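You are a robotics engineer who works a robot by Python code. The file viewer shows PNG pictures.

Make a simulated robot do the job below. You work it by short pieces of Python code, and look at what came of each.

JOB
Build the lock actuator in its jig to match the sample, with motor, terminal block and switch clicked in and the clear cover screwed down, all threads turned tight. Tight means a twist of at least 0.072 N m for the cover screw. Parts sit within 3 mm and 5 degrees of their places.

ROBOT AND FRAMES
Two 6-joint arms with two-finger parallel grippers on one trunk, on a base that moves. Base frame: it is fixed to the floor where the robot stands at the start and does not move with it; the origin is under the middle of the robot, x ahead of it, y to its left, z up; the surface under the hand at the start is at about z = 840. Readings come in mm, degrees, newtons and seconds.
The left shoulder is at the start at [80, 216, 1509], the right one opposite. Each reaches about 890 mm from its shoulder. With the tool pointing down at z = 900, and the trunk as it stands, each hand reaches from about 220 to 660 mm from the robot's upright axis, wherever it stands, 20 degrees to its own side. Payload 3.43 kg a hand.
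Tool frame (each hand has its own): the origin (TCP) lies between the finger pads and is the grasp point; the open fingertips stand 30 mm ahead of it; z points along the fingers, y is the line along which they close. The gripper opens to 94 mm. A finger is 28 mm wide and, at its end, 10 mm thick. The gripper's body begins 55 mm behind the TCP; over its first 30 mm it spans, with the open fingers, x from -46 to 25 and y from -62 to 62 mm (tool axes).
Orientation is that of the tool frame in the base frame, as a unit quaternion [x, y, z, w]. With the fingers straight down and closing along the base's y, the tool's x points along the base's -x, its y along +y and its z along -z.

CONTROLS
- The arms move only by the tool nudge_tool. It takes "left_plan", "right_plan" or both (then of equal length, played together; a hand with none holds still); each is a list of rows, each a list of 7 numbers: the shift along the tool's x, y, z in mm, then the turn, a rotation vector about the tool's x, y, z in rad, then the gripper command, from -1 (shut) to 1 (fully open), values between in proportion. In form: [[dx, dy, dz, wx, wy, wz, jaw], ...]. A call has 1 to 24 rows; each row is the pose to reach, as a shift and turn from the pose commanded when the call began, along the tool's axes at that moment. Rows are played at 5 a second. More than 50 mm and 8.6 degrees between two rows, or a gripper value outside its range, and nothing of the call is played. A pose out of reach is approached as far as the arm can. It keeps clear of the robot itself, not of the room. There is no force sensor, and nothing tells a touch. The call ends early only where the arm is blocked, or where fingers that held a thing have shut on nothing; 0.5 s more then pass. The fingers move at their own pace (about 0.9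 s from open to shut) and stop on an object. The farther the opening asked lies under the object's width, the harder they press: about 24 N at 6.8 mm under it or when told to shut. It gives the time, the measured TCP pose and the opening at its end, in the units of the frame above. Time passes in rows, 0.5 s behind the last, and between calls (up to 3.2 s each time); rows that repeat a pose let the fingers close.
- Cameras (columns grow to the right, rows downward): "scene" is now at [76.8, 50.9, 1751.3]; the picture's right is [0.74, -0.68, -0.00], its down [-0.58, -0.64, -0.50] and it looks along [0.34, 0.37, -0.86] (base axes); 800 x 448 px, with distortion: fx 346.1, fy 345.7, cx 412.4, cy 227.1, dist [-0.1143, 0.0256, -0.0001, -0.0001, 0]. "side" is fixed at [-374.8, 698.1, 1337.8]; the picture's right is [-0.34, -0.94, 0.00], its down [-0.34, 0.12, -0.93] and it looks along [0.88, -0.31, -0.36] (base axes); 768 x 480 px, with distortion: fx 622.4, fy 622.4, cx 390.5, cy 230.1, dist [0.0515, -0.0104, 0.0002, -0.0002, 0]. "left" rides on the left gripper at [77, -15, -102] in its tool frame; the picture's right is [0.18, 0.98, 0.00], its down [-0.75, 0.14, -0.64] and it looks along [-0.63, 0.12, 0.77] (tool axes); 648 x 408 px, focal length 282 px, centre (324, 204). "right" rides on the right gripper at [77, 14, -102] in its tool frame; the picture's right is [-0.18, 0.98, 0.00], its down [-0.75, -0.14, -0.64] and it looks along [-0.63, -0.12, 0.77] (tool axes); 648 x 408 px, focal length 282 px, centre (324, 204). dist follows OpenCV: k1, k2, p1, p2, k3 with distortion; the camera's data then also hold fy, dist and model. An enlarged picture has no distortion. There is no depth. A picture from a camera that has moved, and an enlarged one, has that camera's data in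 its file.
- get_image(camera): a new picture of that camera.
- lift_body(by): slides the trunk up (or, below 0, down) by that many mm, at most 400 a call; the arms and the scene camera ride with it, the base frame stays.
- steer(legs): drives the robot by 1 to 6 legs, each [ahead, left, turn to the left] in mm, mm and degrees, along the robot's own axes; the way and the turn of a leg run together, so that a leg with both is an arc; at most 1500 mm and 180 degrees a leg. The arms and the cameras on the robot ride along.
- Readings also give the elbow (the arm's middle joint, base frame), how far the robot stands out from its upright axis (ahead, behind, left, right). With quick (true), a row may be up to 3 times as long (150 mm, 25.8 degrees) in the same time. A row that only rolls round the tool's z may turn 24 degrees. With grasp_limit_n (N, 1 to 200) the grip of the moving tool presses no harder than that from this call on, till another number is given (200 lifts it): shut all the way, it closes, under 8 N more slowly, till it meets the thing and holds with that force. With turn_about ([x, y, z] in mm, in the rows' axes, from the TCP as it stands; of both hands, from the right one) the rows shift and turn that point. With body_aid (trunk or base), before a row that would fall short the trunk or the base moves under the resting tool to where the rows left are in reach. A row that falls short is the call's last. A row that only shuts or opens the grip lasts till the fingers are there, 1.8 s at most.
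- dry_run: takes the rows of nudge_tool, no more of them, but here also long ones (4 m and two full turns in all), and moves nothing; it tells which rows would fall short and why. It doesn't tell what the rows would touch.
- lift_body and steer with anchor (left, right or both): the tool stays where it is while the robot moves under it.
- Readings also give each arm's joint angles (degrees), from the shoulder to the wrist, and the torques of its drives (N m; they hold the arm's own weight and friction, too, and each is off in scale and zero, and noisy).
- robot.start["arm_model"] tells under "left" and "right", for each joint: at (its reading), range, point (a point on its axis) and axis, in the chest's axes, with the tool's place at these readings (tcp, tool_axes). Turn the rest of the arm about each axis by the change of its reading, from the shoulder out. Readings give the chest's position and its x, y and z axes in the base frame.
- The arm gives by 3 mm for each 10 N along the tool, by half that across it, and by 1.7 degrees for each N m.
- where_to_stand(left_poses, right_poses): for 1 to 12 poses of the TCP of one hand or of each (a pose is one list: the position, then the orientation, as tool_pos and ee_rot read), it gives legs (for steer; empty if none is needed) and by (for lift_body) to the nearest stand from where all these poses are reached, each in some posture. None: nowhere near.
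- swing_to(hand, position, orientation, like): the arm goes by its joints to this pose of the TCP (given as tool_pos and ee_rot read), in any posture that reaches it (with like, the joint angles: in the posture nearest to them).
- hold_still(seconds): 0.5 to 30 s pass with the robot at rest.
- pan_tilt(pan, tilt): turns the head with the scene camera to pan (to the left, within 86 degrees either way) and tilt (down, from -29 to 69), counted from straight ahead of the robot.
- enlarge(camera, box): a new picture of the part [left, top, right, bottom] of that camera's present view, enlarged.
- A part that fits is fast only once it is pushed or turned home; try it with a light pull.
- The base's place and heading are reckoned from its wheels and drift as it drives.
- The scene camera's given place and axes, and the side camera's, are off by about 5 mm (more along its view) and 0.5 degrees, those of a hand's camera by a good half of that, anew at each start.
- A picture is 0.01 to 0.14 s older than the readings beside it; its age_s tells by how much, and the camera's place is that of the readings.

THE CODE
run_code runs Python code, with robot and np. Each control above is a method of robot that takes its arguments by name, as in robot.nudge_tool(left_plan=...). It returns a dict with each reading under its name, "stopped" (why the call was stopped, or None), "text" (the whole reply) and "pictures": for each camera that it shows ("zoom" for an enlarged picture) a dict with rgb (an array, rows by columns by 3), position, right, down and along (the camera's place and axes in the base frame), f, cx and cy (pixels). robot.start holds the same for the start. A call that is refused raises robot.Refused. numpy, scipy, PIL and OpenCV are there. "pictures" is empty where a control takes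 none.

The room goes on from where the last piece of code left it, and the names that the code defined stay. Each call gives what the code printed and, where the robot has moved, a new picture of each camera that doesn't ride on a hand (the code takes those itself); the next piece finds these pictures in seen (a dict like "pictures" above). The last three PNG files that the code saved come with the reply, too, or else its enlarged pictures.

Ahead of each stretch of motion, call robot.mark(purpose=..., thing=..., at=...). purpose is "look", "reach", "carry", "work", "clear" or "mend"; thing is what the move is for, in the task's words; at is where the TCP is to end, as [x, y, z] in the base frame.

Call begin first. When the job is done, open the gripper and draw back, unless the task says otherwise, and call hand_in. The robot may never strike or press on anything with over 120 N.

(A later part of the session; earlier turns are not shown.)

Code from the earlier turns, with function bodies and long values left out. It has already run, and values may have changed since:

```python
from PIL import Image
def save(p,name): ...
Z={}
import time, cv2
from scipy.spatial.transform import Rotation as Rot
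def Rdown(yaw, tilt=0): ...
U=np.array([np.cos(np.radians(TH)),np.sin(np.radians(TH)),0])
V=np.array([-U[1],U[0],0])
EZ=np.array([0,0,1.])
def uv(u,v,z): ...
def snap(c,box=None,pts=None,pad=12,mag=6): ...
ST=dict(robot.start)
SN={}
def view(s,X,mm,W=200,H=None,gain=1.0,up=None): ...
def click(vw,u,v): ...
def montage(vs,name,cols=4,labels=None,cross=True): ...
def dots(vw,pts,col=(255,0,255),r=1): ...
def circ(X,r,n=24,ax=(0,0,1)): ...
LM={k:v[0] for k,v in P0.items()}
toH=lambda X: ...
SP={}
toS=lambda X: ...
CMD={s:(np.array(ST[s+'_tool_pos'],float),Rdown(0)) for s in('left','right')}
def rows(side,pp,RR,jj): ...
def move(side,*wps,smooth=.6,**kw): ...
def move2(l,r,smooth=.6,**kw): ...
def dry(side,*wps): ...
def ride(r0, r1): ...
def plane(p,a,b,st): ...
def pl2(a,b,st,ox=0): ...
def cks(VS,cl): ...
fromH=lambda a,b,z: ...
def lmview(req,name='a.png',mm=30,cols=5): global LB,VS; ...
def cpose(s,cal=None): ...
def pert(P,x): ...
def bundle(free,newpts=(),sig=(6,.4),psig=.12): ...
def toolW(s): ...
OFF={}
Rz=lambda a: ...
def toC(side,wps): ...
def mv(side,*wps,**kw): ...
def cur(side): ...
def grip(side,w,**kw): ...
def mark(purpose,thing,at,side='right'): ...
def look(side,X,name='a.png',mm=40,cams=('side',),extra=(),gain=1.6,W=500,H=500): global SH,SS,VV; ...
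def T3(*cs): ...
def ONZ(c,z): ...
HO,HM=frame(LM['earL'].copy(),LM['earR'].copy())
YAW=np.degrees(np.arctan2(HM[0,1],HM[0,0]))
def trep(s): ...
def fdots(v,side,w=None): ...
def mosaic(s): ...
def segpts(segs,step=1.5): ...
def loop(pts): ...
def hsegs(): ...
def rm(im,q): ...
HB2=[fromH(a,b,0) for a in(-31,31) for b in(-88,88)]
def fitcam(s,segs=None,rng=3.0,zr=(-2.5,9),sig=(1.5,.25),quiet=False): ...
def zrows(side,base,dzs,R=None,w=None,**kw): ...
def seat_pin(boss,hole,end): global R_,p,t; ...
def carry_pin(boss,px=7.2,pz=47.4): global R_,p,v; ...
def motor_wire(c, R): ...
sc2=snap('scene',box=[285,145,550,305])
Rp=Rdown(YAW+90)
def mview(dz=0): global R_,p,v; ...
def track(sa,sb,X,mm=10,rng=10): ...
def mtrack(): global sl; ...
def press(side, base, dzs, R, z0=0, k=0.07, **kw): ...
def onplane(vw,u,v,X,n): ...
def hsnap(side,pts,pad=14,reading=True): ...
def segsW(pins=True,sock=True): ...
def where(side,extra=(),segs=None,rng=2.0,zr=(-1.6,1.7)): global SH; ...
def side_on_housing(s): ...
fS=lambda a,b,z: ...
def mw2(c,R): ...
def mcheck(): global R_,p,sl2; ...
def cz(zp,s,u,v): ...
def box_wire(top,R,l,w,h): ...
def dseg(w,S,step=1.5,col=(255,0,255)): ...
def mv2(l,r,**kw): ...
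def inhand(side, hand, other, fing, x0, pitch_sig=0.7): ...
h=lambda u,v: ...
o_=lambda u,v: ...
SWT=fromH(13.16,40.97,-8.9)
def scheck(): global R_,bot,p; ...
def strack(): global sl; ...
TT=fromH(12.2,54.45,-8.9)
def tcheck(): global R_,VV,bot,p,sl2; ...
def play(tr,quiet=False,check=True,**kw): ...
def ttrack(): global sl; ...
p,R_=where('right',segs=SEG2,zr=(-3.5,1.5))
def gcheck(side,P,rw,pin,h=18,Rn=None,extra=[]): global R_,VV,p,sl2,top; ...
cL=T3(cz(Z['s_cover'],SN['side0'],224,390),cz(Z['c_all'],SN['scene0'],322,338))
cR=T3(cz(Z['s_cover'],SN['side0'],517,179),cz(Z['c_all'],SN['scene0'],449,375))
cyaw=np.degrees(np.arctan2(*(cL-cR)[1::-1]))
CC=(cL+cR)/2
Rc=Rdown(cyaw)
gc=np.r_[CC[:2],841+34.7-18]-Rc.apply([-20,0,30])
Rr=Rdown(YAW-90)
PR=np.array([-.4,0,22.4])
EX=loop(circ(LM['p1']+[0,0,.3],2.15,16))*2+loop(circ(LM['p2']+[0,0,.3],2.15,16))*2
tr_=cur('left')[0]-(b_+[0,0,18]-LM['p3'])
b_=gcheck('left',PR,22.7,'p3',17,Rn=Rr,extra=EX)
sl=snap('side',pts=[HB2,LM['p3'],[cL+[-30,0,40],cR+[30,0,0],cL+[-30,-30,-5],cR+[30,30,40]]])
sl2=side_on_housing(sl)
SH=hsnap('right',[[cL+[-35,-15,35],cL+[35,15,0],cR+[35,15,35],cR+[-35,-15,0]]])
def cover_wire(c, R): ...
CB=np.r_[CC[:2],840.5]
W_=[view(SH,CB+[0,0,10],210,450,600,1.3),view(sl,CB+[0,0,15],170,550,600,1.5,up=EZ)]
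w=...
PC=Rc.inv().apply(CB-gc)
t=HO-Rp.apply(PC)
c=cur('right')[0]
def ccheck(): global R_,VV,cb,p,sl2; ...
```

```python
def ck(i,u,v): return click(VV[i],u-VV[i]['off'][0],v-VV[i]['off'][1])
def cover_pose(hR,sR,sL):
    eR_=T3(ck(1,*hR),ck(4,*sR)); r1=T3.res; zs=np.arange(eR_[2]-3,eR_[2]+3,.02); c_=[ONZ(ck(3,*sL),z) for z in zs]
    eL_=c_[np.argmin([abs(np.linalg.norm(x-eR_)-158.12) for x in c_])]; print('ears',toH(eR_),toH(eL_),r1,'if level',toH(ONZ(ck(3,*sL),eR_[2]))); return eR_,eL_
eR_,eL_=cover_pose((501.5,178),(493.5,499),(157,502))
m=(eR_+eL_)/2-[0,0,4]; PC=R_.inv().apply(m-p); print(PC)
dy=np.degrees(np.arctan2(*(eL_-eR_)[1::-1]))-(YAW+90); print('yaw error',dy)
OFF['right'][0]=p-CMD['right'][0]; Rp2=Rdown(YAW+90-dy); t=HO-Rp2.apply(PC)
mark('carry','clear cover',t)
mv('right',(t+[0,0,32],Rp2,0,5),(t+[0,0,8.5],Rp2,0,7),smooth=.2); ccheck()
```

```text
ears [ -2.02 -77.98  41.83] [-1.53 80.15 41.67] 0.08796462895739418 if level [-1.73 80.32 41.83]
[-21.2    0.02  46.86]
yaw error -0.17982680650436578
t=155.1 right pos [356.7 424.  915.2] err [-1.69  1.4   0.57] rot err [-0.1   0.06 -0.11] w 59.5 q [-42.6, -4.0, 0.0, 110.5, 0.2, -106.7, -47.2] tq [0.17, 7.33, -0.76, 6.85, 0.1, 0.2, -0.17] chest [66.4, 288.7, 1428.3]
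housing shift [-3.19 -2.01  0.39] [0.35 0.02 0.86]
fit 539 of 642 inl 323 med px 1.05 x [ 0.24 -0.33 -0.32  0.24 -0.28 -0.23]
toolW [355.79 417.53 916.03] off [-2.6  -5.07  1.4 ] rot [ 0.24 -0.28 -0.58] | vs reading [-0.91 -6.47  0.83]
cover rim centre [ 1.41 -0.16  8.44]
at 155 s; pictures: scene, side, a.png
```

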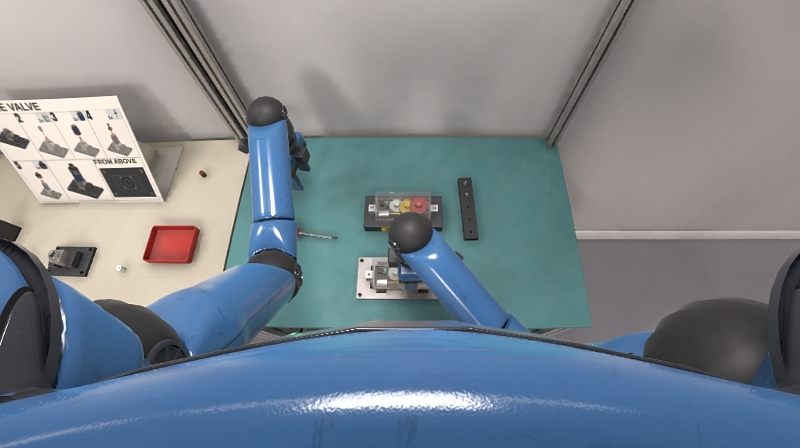

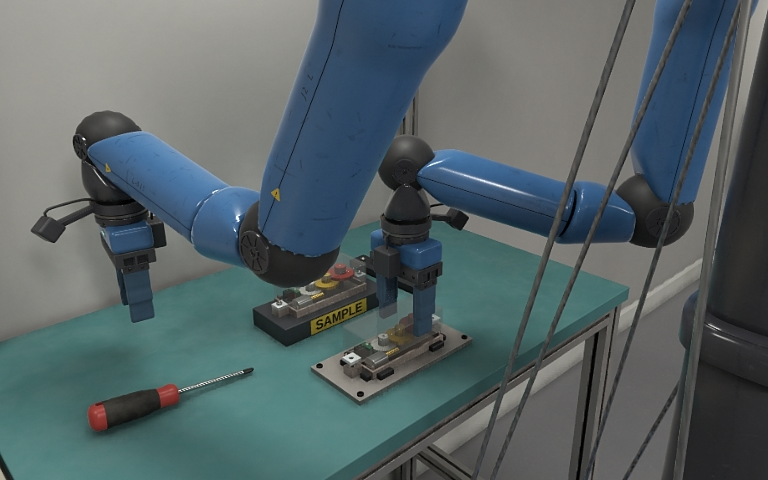

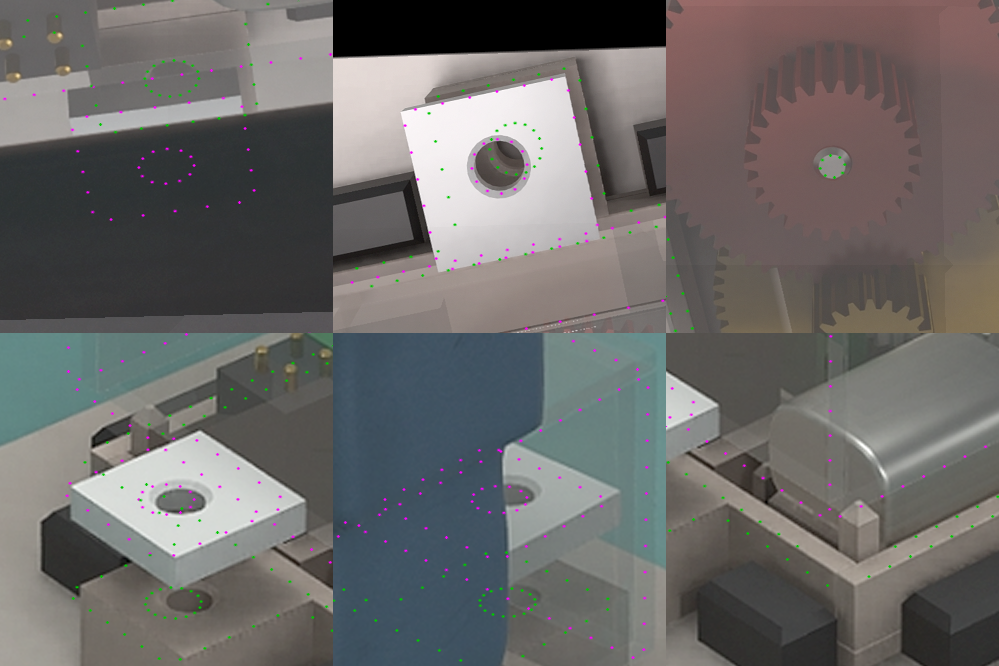

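```python
OFF['right'][0]=p-CMD['right'][0]; t=HO+.25*HM[0]-Rp2.apply(PC)
def side_on_housing(s):
    d=track(SN['side_open'],s,fromH(-9,87,-6),7,3)+[.37,-.08,0]; o,M=cpose(SN['side0']); a=LM['earL']-o; a/=np.linalg.norm(a); r=np.cross(a,EZ); r/=np.linalg.norm(r)
    d2=track(SN['side_open'],s,fromH(-30,69,-7),7,3)+[.37,-.08,0]; print('housing shift',d,d2); d=d2
    s=dict(s); s['pose']=(o-r*d[0]-EZ*d[1],M); return s
zrows('right',t,[8,7,5.5,4,2.5,1,-.5,-2],R=Rp2); ccheck()
```

```text
t=156.8 right pos [355.4 422.9 906.2] err [-2.18  0.38  1.96] rot err [-0.1   0.06 -0.11] w 59.5 q [-42.8, -4.3, 0.0, 109.3, 0.1, -105.1, -47.0] tq [0.05, 4.88, -0.75, 5.69, 0.25, 0.75, -0.16] chest [66.6, 287.9, 1428.4]
housing shift [ 0.31 -0.08  0.45] [ 0.22 -0.01  0.74]
fit 482 of 642 inl 332 med px 0.73 x [-1.21 -0.67  0.83  0.13 -0.31 -0.28]
toolW [354.67 417.1  908.29] off [-2.9  -5.41  4.05] rot [ 0.13 -0.31 -0.63] | vs reading [-0.73 -5.8   2.09]
cover rim centre [ 0.21 -0.2   0.65]
at 157 s; pictures: scene, side, a.png
```

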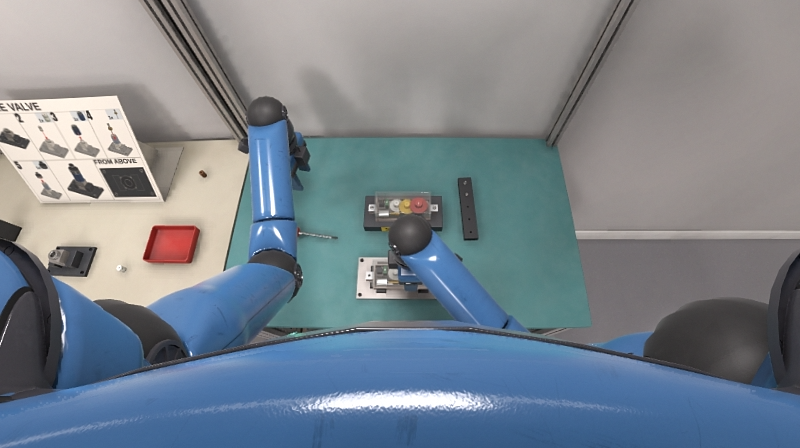

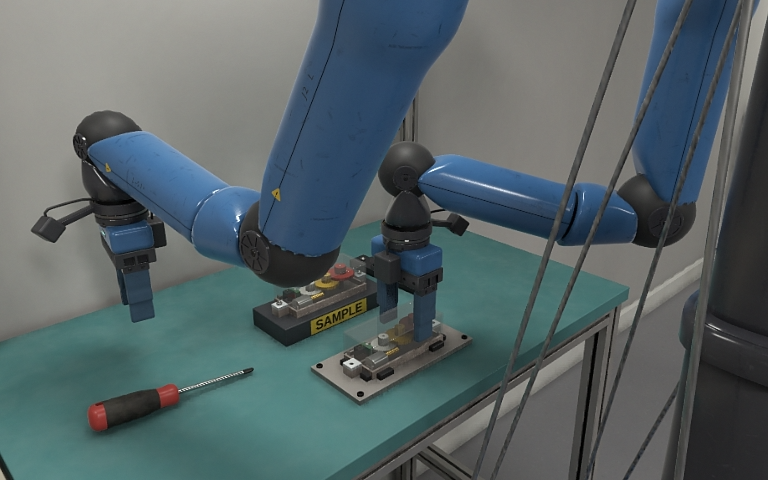

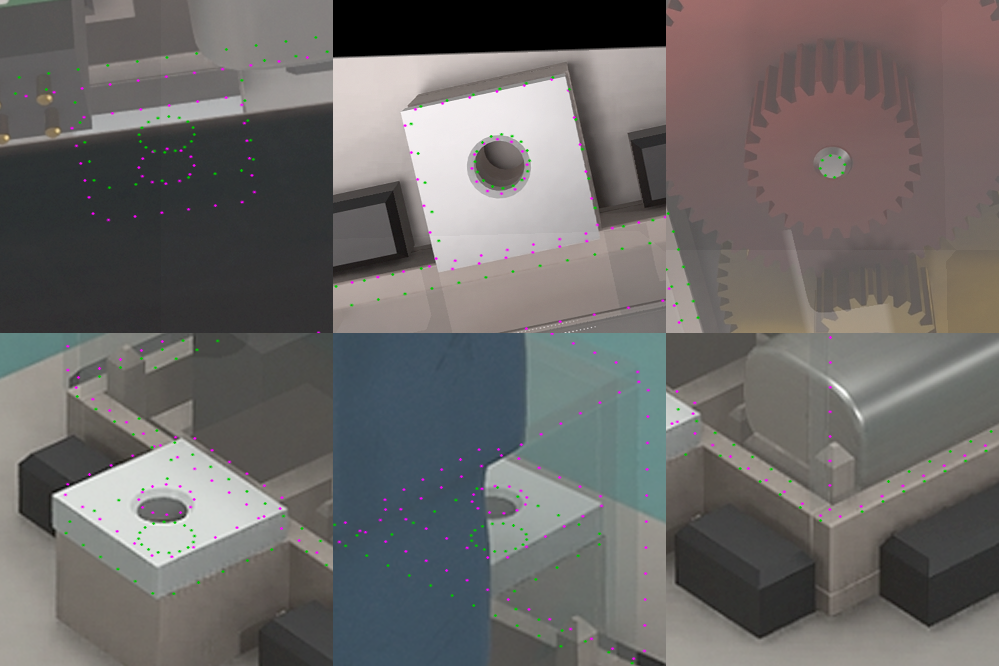

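```python
mark('clear','clear cover',t+[0,0,35]); grip('right',74,quiet=True)
sc4=snap('scene',box=[450,170,480,205]); sc4['pose']=SN['scene1']['pose']; d=[track(sc2,sc4,LM[n],14,6) for n in('scr1','scr2')]; print(d); assert all(x[2]>.7 and abs(x[0])<2 for x in d)
gs=np.r_[LM['scr2'][:2],856.3]-Rp.apply([6,0,30]); OFF['right'][0]=np.array([-1.6,-5.4,1.0]); c=cur('right')[0]
mark('reach','cover screw',gs)
mv('right',(c+[0,0,22],Rp2,74,14),(c+[0,0,36],Rp,70,15),(uv(560,125,938),Rp,30,40),(gs+[0,0,32],Rp,20,35),(gs+[0,0,5],Rp,20,12))
look('right',LM['scr2'],None,mm=50,H=450,gain=1.8)
for w in VV: dots(w,circ(LM['scr2'],3.3,12)); fdots(w,'right')
montage(VV,'a.png',2,cross=False)
sl=snap('side',pts=[[fromH(a,b,z) for a in(-35,35) for b in(-90,90) for z in(0,40)]]); SN['side_cov']=sl; save(view(sl,fromH(0,0,10),190,1000,560,1.3,up=EZ),'b.png')
```

```text
[array([ 0.46, -0.21,  0.93]), array([ 0.42, -0.1 ,  0.91])]
t=160.9 right pos [620.2 385.7 889.4] err [-1.24  0.78 -0.9 ] rot err [-0.03  0.16  0.07] w 20.9 q [-9.6, 18.9, 0.0, 77.2, 0.2, -96.3, -80.2] tq [0.06, 13.09, -0.96, 6.97, -0.05, 0.1, -0.12] chest [67.6, 288.0, 1428.9]
at 161 s; pictures: scene, side, a.png, b.png
```

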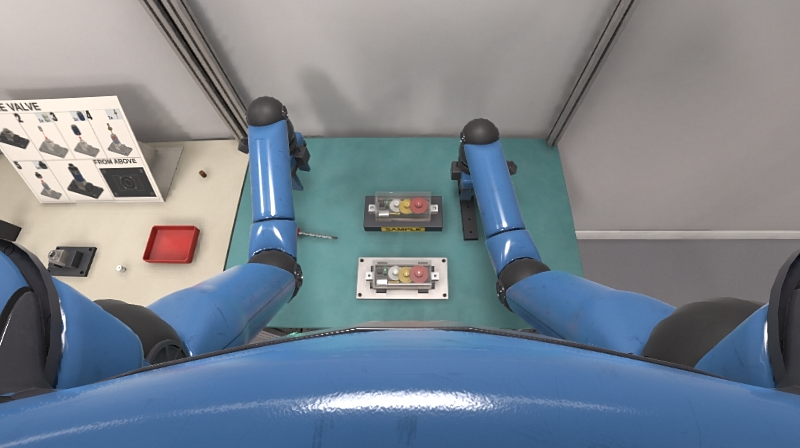

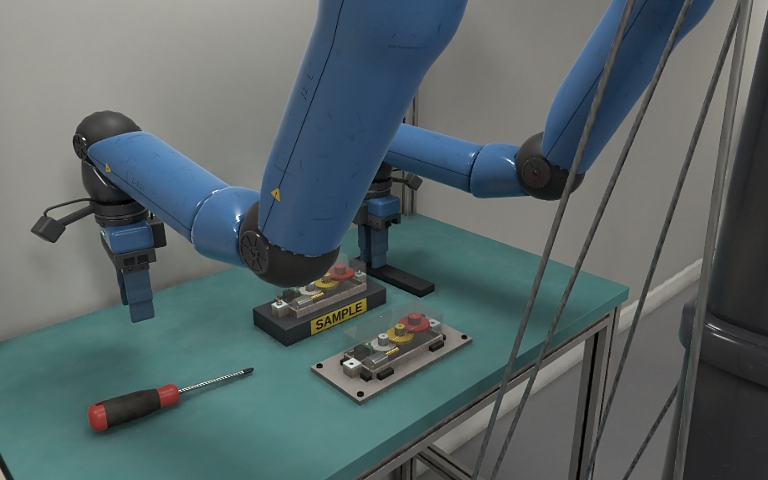

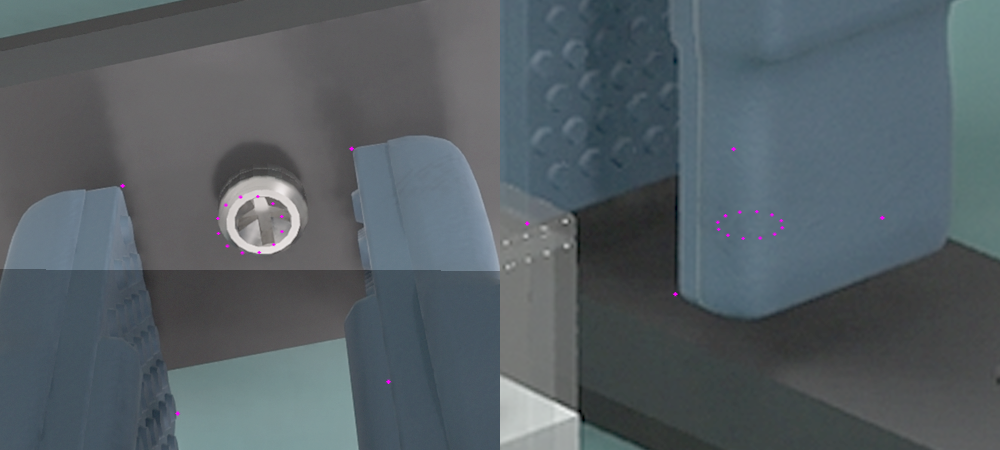

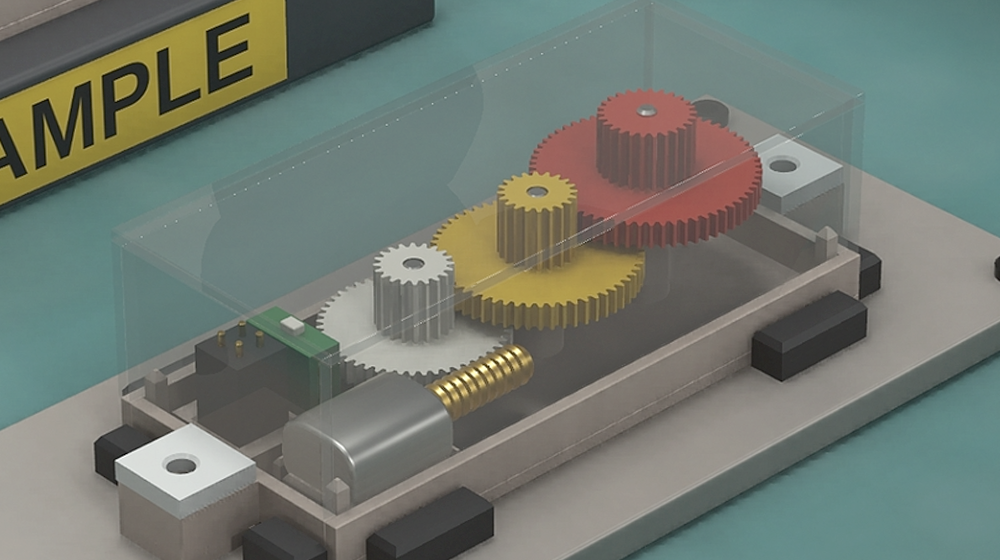

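```python
X=ONZ(click(VV[0],263.5,222),859.0); print(X-LM['scr2'])
sl=snap('side',pts=[LM['pin3']]); print('rack',track(SN['side0'],sl,LM['pin3']+[-10,-20,-16],14,4))
gs=np.r_[X[:2],856.2]-Rp.apply([6,0,30])
zrows('right',gs,[2.5,0],R=Rp); grip('right',0)
look('right',X,None,mm=40,H=400,gain=1.8)
for w in VV: dots(w,circ(X,3.3,12)); fdots(w,'right')
montage(VV,'a.png',2,cross=False)
```

```text
[-1.24 -0.63 -0.02]
rack [ 1.62 -0.12  0.92]
t=161.7 right pos [617.7 385.1 885.2] err [-2.5   0.81  0.  ] rot err [-0.03  0.16  0.07] w 20.9 q [-9.7, 18.6, 0.0, 76.8, 0.2, -95.6, -80.2] tq [-0.13, 13.99, -0.61, 6.91, -0.09, 0.14, -0.06] chest [67.7, 288.1, 1428.9]
t=162.5 right pos [618.  385.3 884.8] err [-2.2   1.01 -0.4 ] rot err [-0.03  0.16  0.07] w 8.1 q [-9.7, 18.7, 0.0, 76.7, 0.2, -95.5, -80.2] tq [-0.12, 13.02, -0.42, 6.85, -0.02, 0.1, -0.11] chest [67.7, 288.1, 1428.9]
at 163 s; pictures: scene, side, a.png
```

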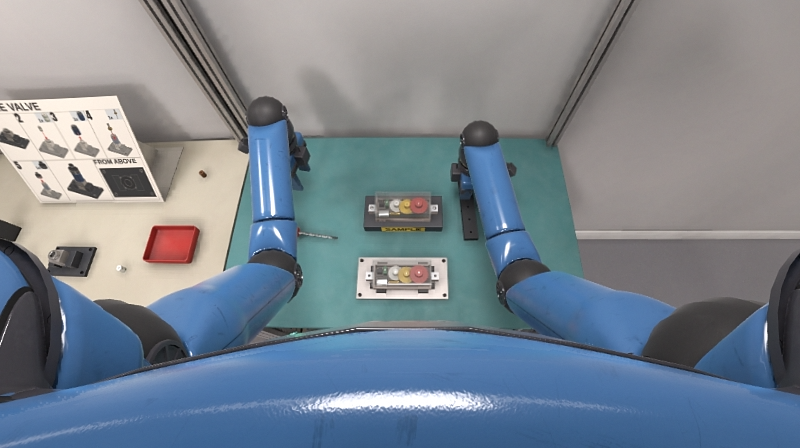

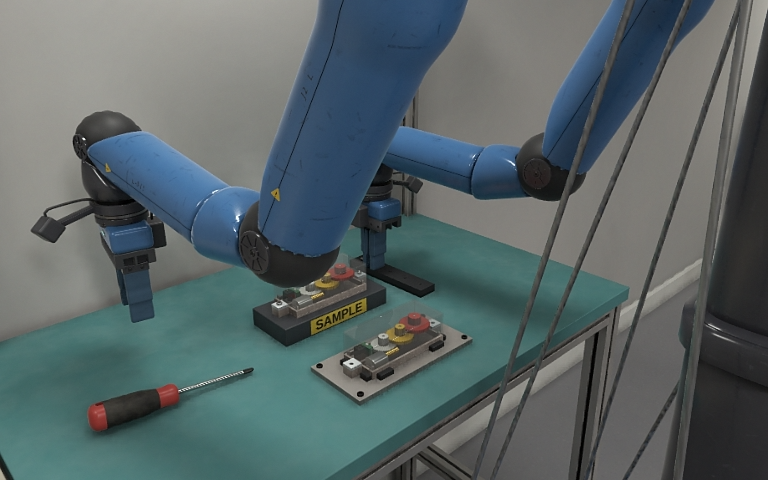

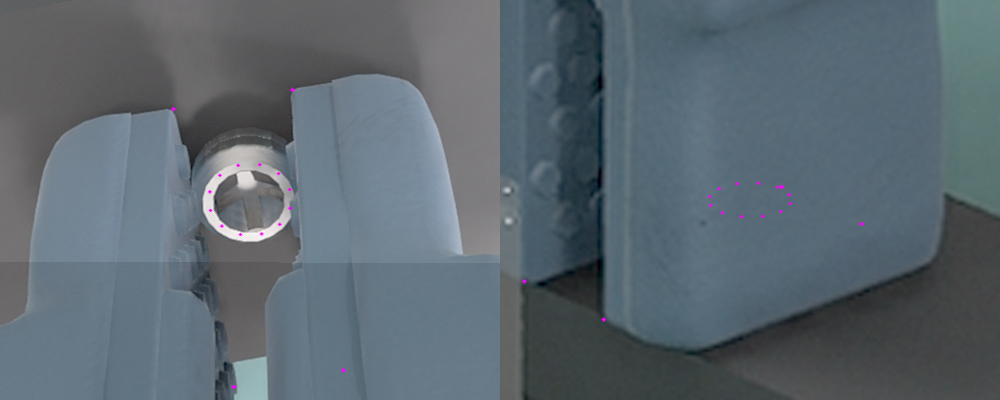

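```python
PSc=np.array([5.85,0,27.2]); EL=fromH(0,79.06,4.0); ER=fromH(0,-79.06,4.1)
t=EL-Rp.apply(PSc+[0,0,18]); OFF['right'][0]=np.array([-2.2,-4.9,1.2]); c=cur('right')[0]
mark('carry','cover screw',t-[0,0,5])
mv('right',(c+[0,0,18],Rp,0,10),(c+[0,0,50],Rp,0,25),(uv(570,135,945),Rp,0,40),(uv(555,345,945),Rp,0,40),(t+6*V+[0,0,26],Rp,0,30),(t+.5*V+[0,0,3],Rp,0,10))
def scrcheck(E_,P,L=12):
    global p,R_,VV,sl2,SH,tip
    SH=hsnap('right',[[fromH(a,b,z) for a in(-35,35) for b in(-90,90) for z in(0,35)]])
    sl2=side_on_housing(snap('side',pts=[[E_+[0,0,30],E_-[0,0,12]],fromH(-30,69,-7),fromH(-9,87,-6)]))
    S=[(fromH(*a),fromH(*b)) for a,b in hsegs() if abs(a[1])<69.5]+EX+loop(circ(LM['p3'],1.45,16))*2+box_wire(SWT+[0,0,19],Rz(YAW),18,7.5,19)[:4]+box_wire(TT+[0,0,22.1],Rz(YAW),12,12,22)[:4]
    SE=[]
    for k in(1,-1): SE+=[(fromH(-9,69*k,4),fromH(-9,87*k,4)),(fromH(9,69*k,4),fromH(9,87*k,4)),(fromH(-9,87*k,4),fromH(9,87*k,4)),(fromH(-9,69*k,4),fromH(9,69*k,4))]+loop(circ(fromH(0,79.06*k,4),3.45,16))
    p,R_=fitcam(SH,S+SE,2,(-1.6,1.7)); top=p+R_.apply(P); tip=p+R_.apply(P+[0,0,4+L]); print('screw top',toH(top),'tip',toH(tip))
    VV=[view(SH,E_+[0,0,8],36,500,500,1.5),view(sl2,E_+[0,0,8],44,500,500,1.5,up=EZ)]
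    for w in VV: dots(w,circ(top,3.3,12),r=.8); dots(w,circ(tip,2.3,12),r=.8); dseg(w,SE,1.5,(0,200,0)); dots(w,[p+R_.apply([a*13.7,b*(ST['right_width']/2+.75),30]) for a in(1,-1) for b in(1,-1)],r=1.3)
    montage(VV,'a.png',2,cross=False)
scrcheck(EL,PSc)
```

```text
t=166.6 right pos [312.3 521.4 911.2] err [-2.22  1.35 -0.57] rot err [-0.03  0.16  0.07] w 8.1 q [-53.8, 8.3, 0.0, 95.8, 0.1, -104.0, -36.0] tq [-0.09, 9.55, -0.77, 7.24, -0.1, 0.14, -0.12] chest [67.6, 288.0, 1428.9]
housing shift [ 0.22 -0.49  0.31] [ 0.26 -0.    0.74]
fit 274 of 734 inl 161 med px 0.97 x [ 0.86  0.57  0.1  -0.08  0.05 -0.07]
toolW [313.17 515.61 912.98] off [-1.35 -4.44  1.21] rot [-0.08  0.05 -0.42] | vs reading [ 0.87 -5.79  1.78]
screw top [ 0.92 79.62 25.02] tip [ 0.9  79.6   9.02]
at 167 s; pictures: scene, side, a.png
```

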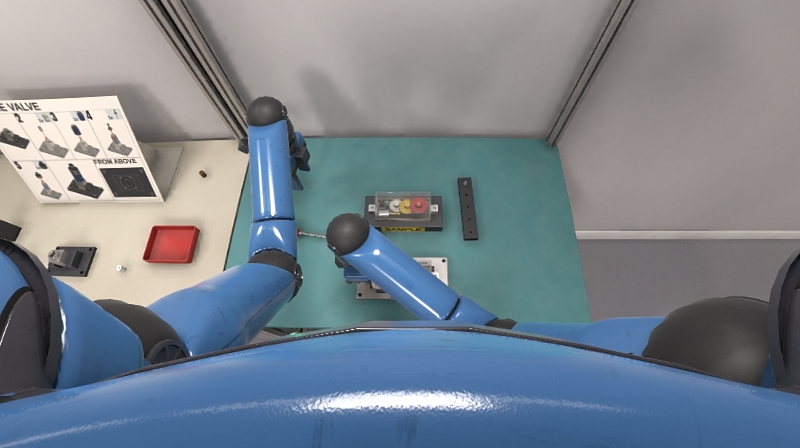

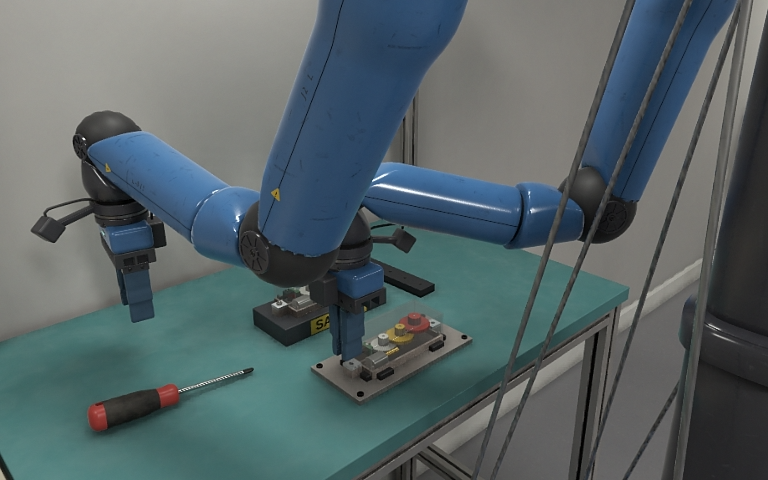

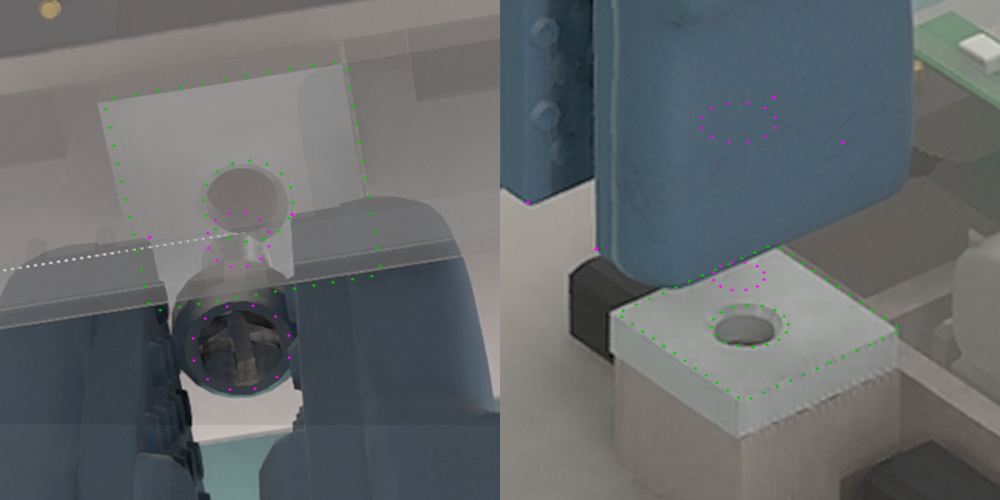

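```python
OFF['right'][0]=p-CMD['right'][0]
t=fromH(.2,79.15,13)-Rp.apply(PSc)
zrows('right',t,[10.5,9,7.5,5.5,3.5,1.5,0,-1.5,-2.5],R=Rp); scrcheck(EL,PSc,9)
```

```text
t=168.5 right pos [313.  519.9 897.2] err [-1.02  0.6  -0.06] rot err [-0.03  0.16  0.07] w 8.1 q [-53.9, 7.9, 0.0, 93.8, 0.1, -101.7, -35.9] tq [0.67, 9.31, -0.61, 6.13, -0.04, 0.27, -0.16] chest [67.8, 288.1, 1429.0]
housing shift [ 0.84 -2.08  0.26] [ 0.31 -0.1   0.92]
fit 256 of 734 inl 162 med px 0.73 x [-0.15 -0.    1.07 -0.01  0.09 -0.16]
toolW [312.56 514.88 899.55] off [-1.45 -4.41  2.29] rot [-0.02  0.09 -0.51] | vs reading [-0.44 -5.02  2.35]
screw top [ 0.06 79.23 11.58] tip [ 0.04 79.23 -1.42]
at 169 s; pictures: scene, side, a.png
```

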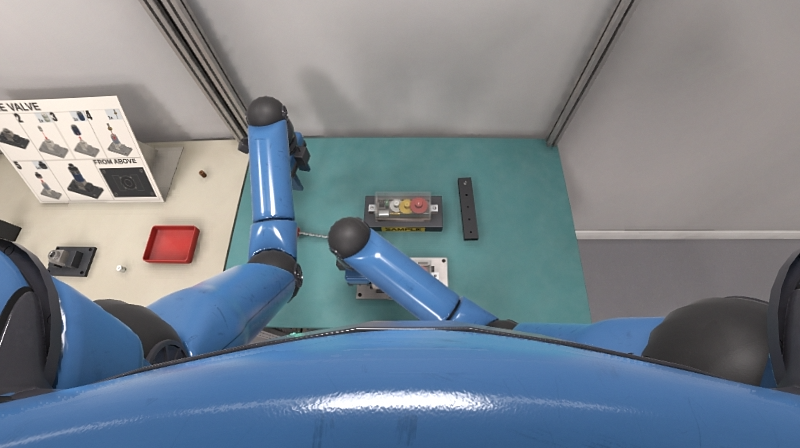

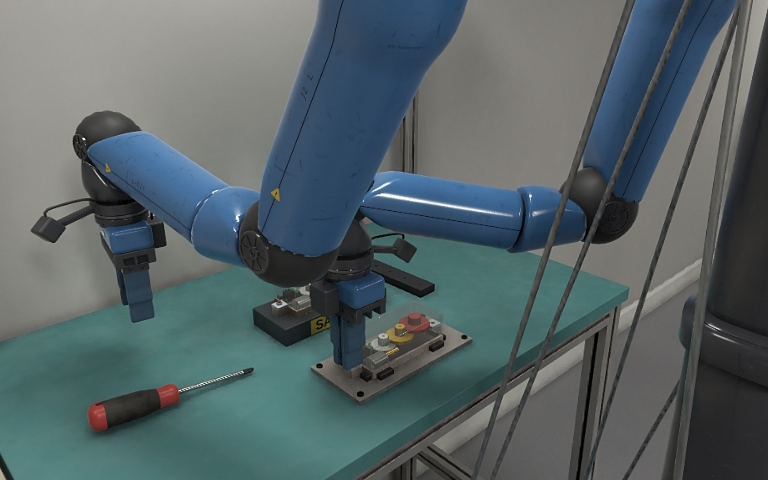

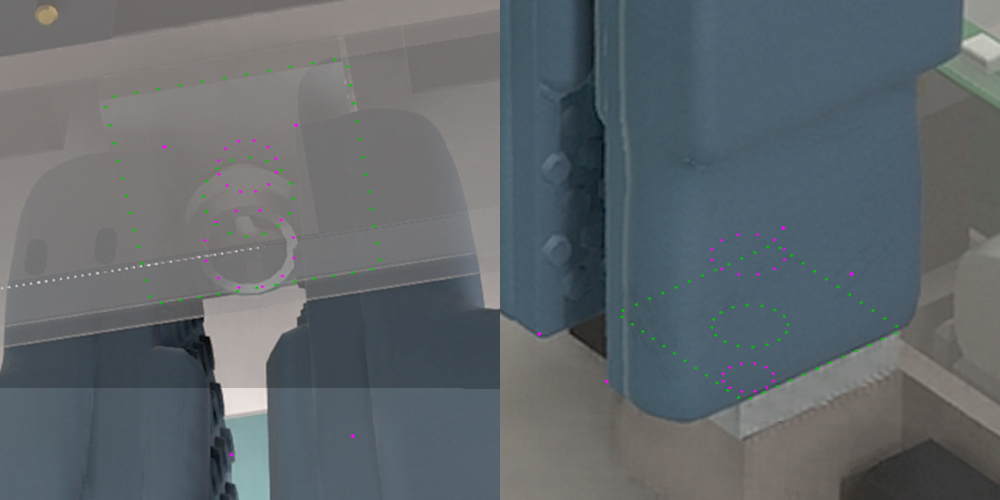

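```python
mark('clear','cover screw',t+[0,0,45]); grip('right',18,quiet=True)
S1=LM['scr1']+(X-LM['scr2'])
gs=np.r_[S1[:2],856.2]-Rp.apply([-6,0,30]); o_old=OFF['right'][0].copy(); OFF['right'][0]=np.array([-1.6,-5.4,1.0]); c=cur('right')[0]
mark('reach','cover screw',gs)
mv('right',(c+[0,0,9]+1*V,Rp,18,9),(c+[0,0,42]+6*V,Rp,20,20),(uv(555,335,945),Rp,20,35),(uv(575,130,940),Rp,20,40),(gs+[0,0,32],Rp,20,35),(gs+[0,0,5],Rp,20,12))
look('right',S1,None,mm=50,H=450,gain=1.8)
for w in VV: dots(w,circ(S1,3.3,12)); fdots(w,'right')
montage(VV,'a.png',2,cross=False)
sl=snap('side',pts=[EL]); sc=snap('scene',box=[362,268,385,288]); sc['pose']=SN['scene1']['pose']
W_=[view(sl,EL+[0,0,4],30,400,400,1.3,up=EZ),view(sc,EL+[0,0,4],30,400,400,1.0,up=U)]; montage(W_,'b.png',2,cross=False)
```

```text
t=173.6 right pos [656.7 389.6 891.3] err [-0.9   0.71  1.1 ] rot err [0.06 0.1  0.07] w 21.1 q [-7.8, 24.7, 0.0, 68.5, 0.2, -93.2, -82.1] tq [0.15, 14.84, -0.52, 7.6, -0.01, 0.17, -0.11] chest [67.8, 288.1, 1428.9]
at 174 s; pictures: scene, side, a.png, b.png
```

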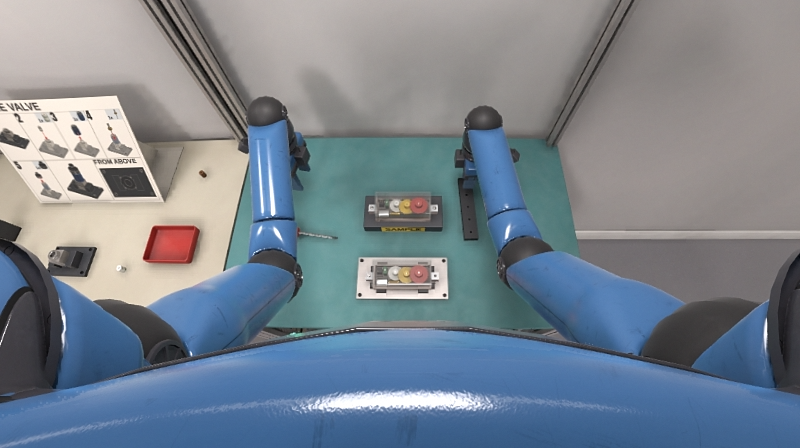

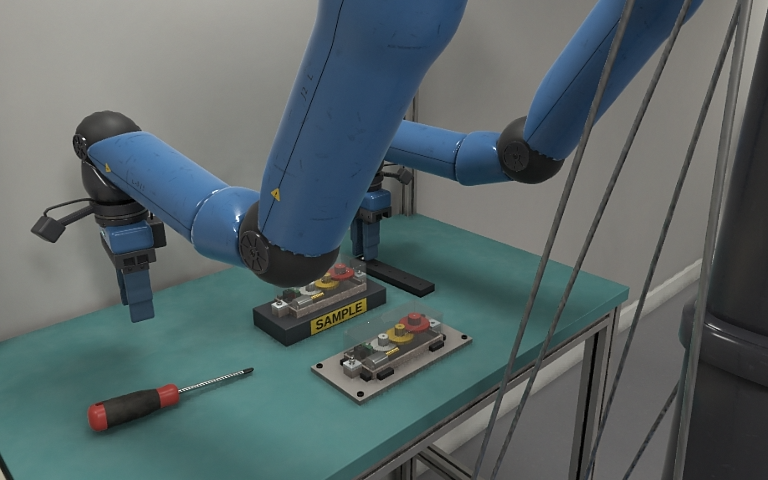

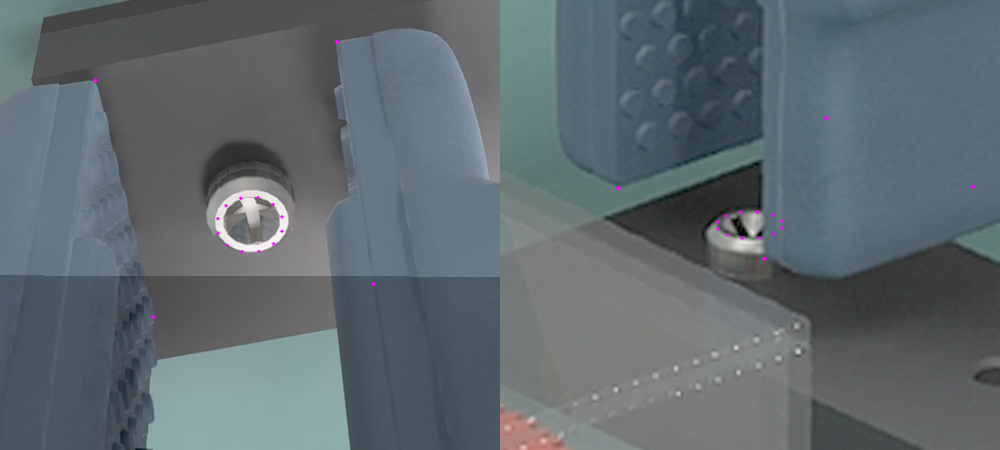

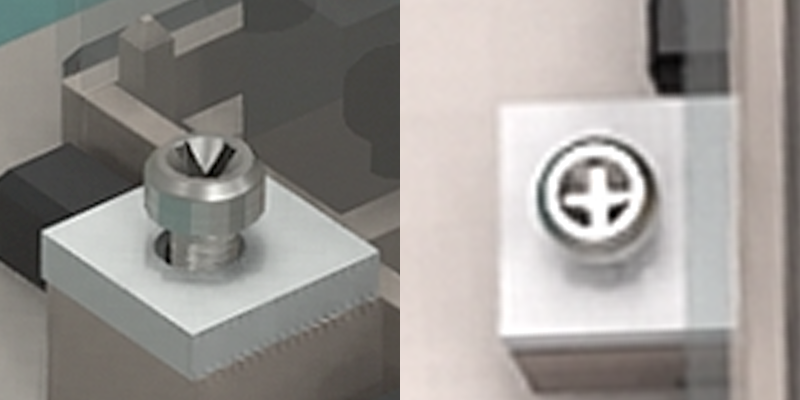

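```python
zrows('right',gs,[2.5,0],R=Rp,quiet=True); grip('right',0)
look('right',S1,None,mm=40,H=400,gain=1.8)
for w in VV: dots(w,circ(S1,3.3,12)); fdots(w,'right')
montage(VV,'b.png',2,cross=False)
assert 7.5<ST['right_width']<8.8
PSc2=np.array([-5.9,0,27.2]); t=fromH(0,-79.06,20)-Rp.apply(PSc2); OFF['right'][0]=np.array([-2.4,-4.9,1.2]); c=cur('right')[0]
mark('carry','cover screw',t-[0,0,8])
mv('right',(c+[0,0,14],Rp,0,10),(c+[0,0,42],Rp,0,25),(uv(590,115,932),Rp,0,40),(t-8*V+[0,0,22],Rp,0,30),(t-.3*V,Rp,0,10))
scrcheck(ER,PSc2,9)
```

```text
t=174.9 right pos [656.5 390.5 884.5] err [-1.1   1.61 -0.7 ] rot err [0.06 0.1  0.07] w 8.2 q [-7.8, 24.8, 0.0, 67.4, 0.2, -92.2, -82.1] tq [0.02, 14.62, -0.66, 6.96, 0.01, 0.08, -0.11] chest [67.8, 288.1, 1428.9]
t=178.3 right pos [381.4 364.8 906.9] err [-1.12  1.38  0.13] rot err [0.06 0.1  0.07] w 8.2 q [-33.3, -10.8, 0.0, 115.7, 0.2, -104.9, -56.5] tq [0.15, 3.89, -0.54, 7.03, 0.06, 0.08, -0.14] chest [67.6, 288.0, 1429.0]
housing shift [ 0.11 -0.01  0.43] [ 0.32 -0.08  0.91]
fit 86 of 734 inl 57 med px 0.43 x [ 0.27  0.4   2.09  0.09  0.07 -0.  ]
toolW [380.27 359.07 910.2 ] off [-2.24 -4.35  3.43] rot [ 0.09  0.07 -0.35] | vs reading [-1.13 -5.73  3.3 ]
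screw top [  0.35 -78.87  22.24] tip [  0.34 -78.84   9.24]
at 178 s; pictures: scene, side, b.png, a.png
```

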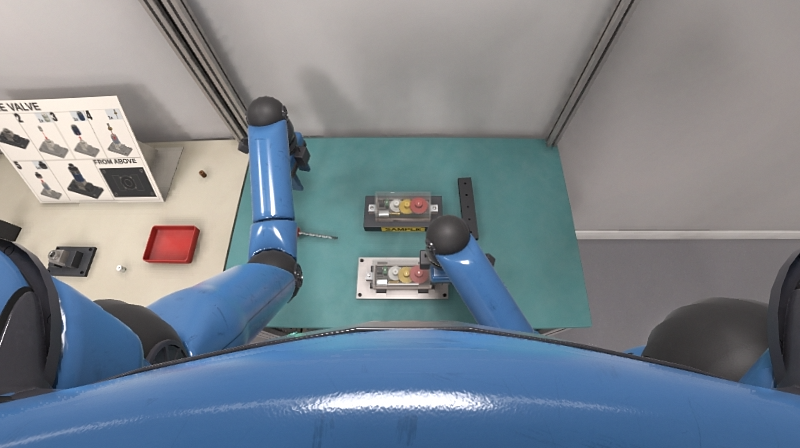

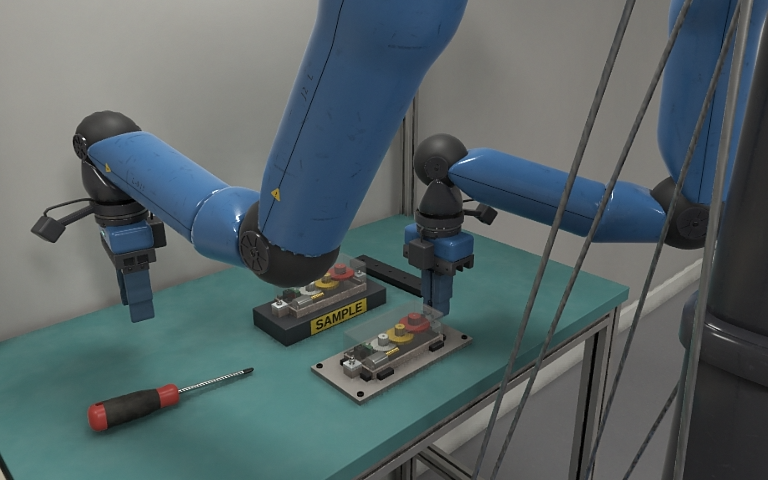

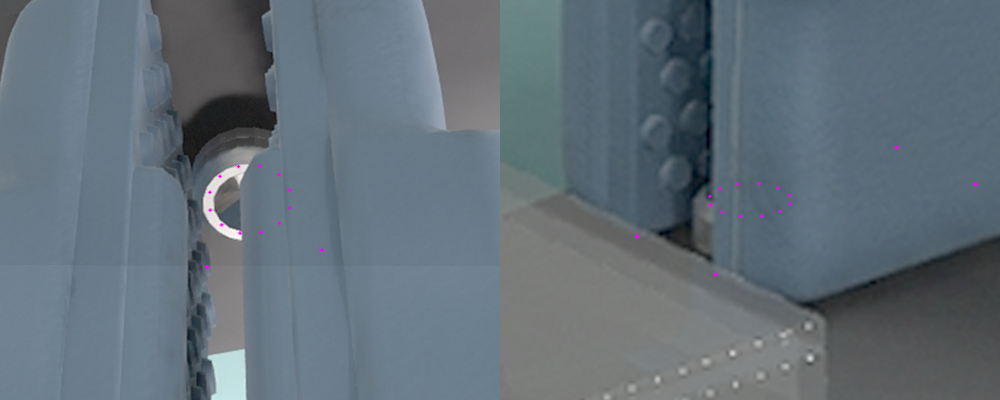

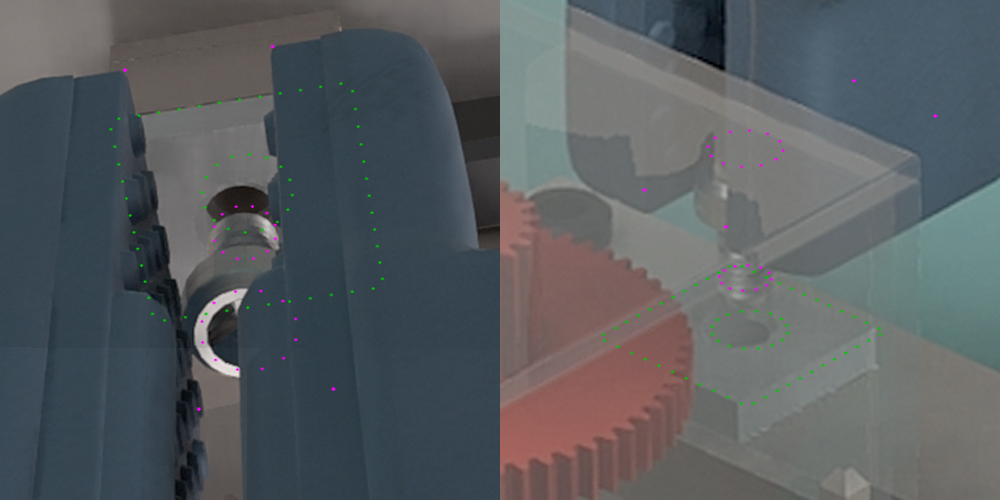

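```python
t=cur('right')[0].copy(); t[2]=fromH(0,0,11.6)[2]+27.2
zrows('right',t,[7,5,3,1,-.5,-1.8],R=Rp)
sl=snap('side',pts=[[ER+[0,0,30],ER-[0,0,12]]]); w=view(sl,ER+[0,0,8],40,500,500,1.3,up=EZ); w['rgb']=cv2.normalize(w['rgb'],None,0,255,cv2.NORM_MINMAX)
dots(w,circ(fromH(0,-79.06,11.6),3.3,12)); dots(w,[t+Rp.apply([a*13.7,b*4.85,30]) for a in(1,-1) for b in(1,-1)],(0,255,0))
SH=hsnap('right',[ER]); w2=view(SH,ER+[0,0,8],36,500,500,1.5); montage([w2,w],'a.png',2,cross=False)
```

```text
t=179.8 right pos [380.2 364.8 897.9] err [-2.32  1.38  1.33] rot err [0.06 0.1  0.33] w 8.2 q [-33.4, -11.0, 0.0, 114.3, 0.2, -103.3, -56.4] tq [-0.2, 3.24, -0.88, 5.06, 0.06, 0.17, -0.13] chest [66.6, 287.8, 1428.6]
at 180 s; pictures: scene, side, a.png
```

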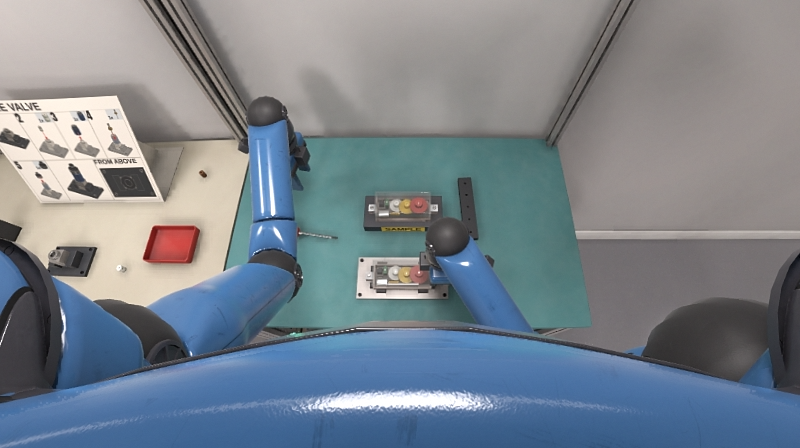

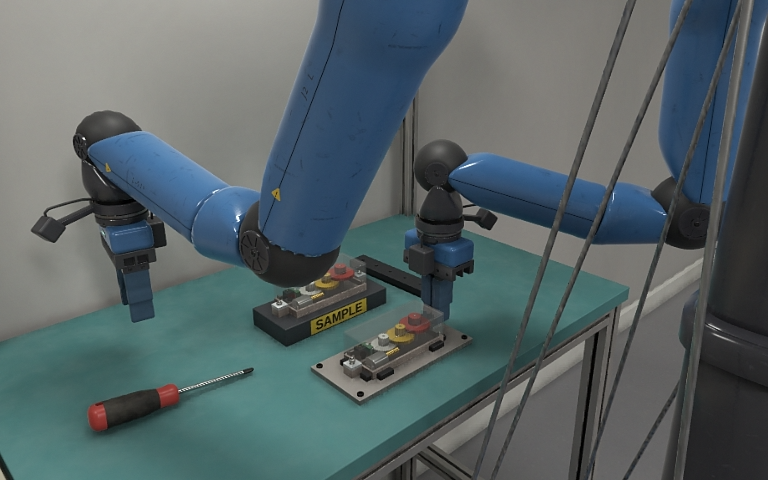

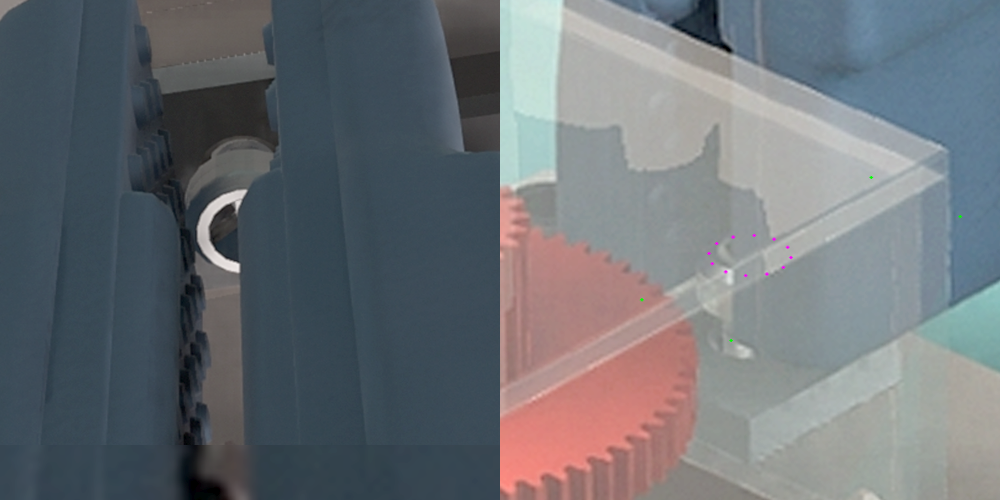

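```python
mark('clear','cover screw',t+[0,0,45]); grip('right',18,quiet=True)
DT=T3(cz(Z['s_left'],SN['side0'],589.5,281),cz(Z['l_tip'],SN['left0'],105,207)); print(DT,T3.res)
DN=T3(cz(Z['s_left'],SN['side0'],376,343),cz(Z['l_drv'],SN['left0'],380,177)); print(DN,T3.res)
da=(DN-DT)/np.linalg.norm(DN-DT); print(np.linalg.norm(DN-DT),da,np.degrees(np.arctan2(da[1],da[0])),np.degrees(np.arcsin(da[2])))
sl=snap('side',box=[80,360,260,440]); print(track(SN['side0'],sl,DT+10*da,20,5),track(SN['side0'],sl,DN,30,5)); SN['side_drv']=sl
w=view(sl,DT+105*da,230,1000,330,1.3,up=EZ)
def prof_draw(w,T_,a_,prof):
    for s_,r_ in prof: dots(w,circ(T_+s_*a_,r_,16,a_),r=.8)
PROF=[(0,.3),(14,3),(100,3),(106,13),(125,12.5),(150,16),(175,16),(190,15),(203,10)]
prof_draw(w,DT,da,PROF)
w2=view(SN['left1'],DT+165*da,130,500,400,1.3); prof_draw(w2,DT,da,PROF)
w3=view(SN['left0'],DT+8*da,26,500,400,1.8); prof_draw(w3,DT,da,PROF)
Image.fromarray(np.vstack([w['rgb'],np.hstack([w2['rgb'],w3['rgb']])])).save('a.png')
```

```text
[374.93 631.33 845.92] 0.2576290070932465
[346.12 730.16 853.78] 0.39506180462576496
103.24499981149718 [-0.28  0.96  0.08] 106.25185890241737 4.36631439114031
[-0.   -0.    0.97] [ 0.01 -0.01  0.97]
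at 181 s; pictures: scene, side, a.png
```

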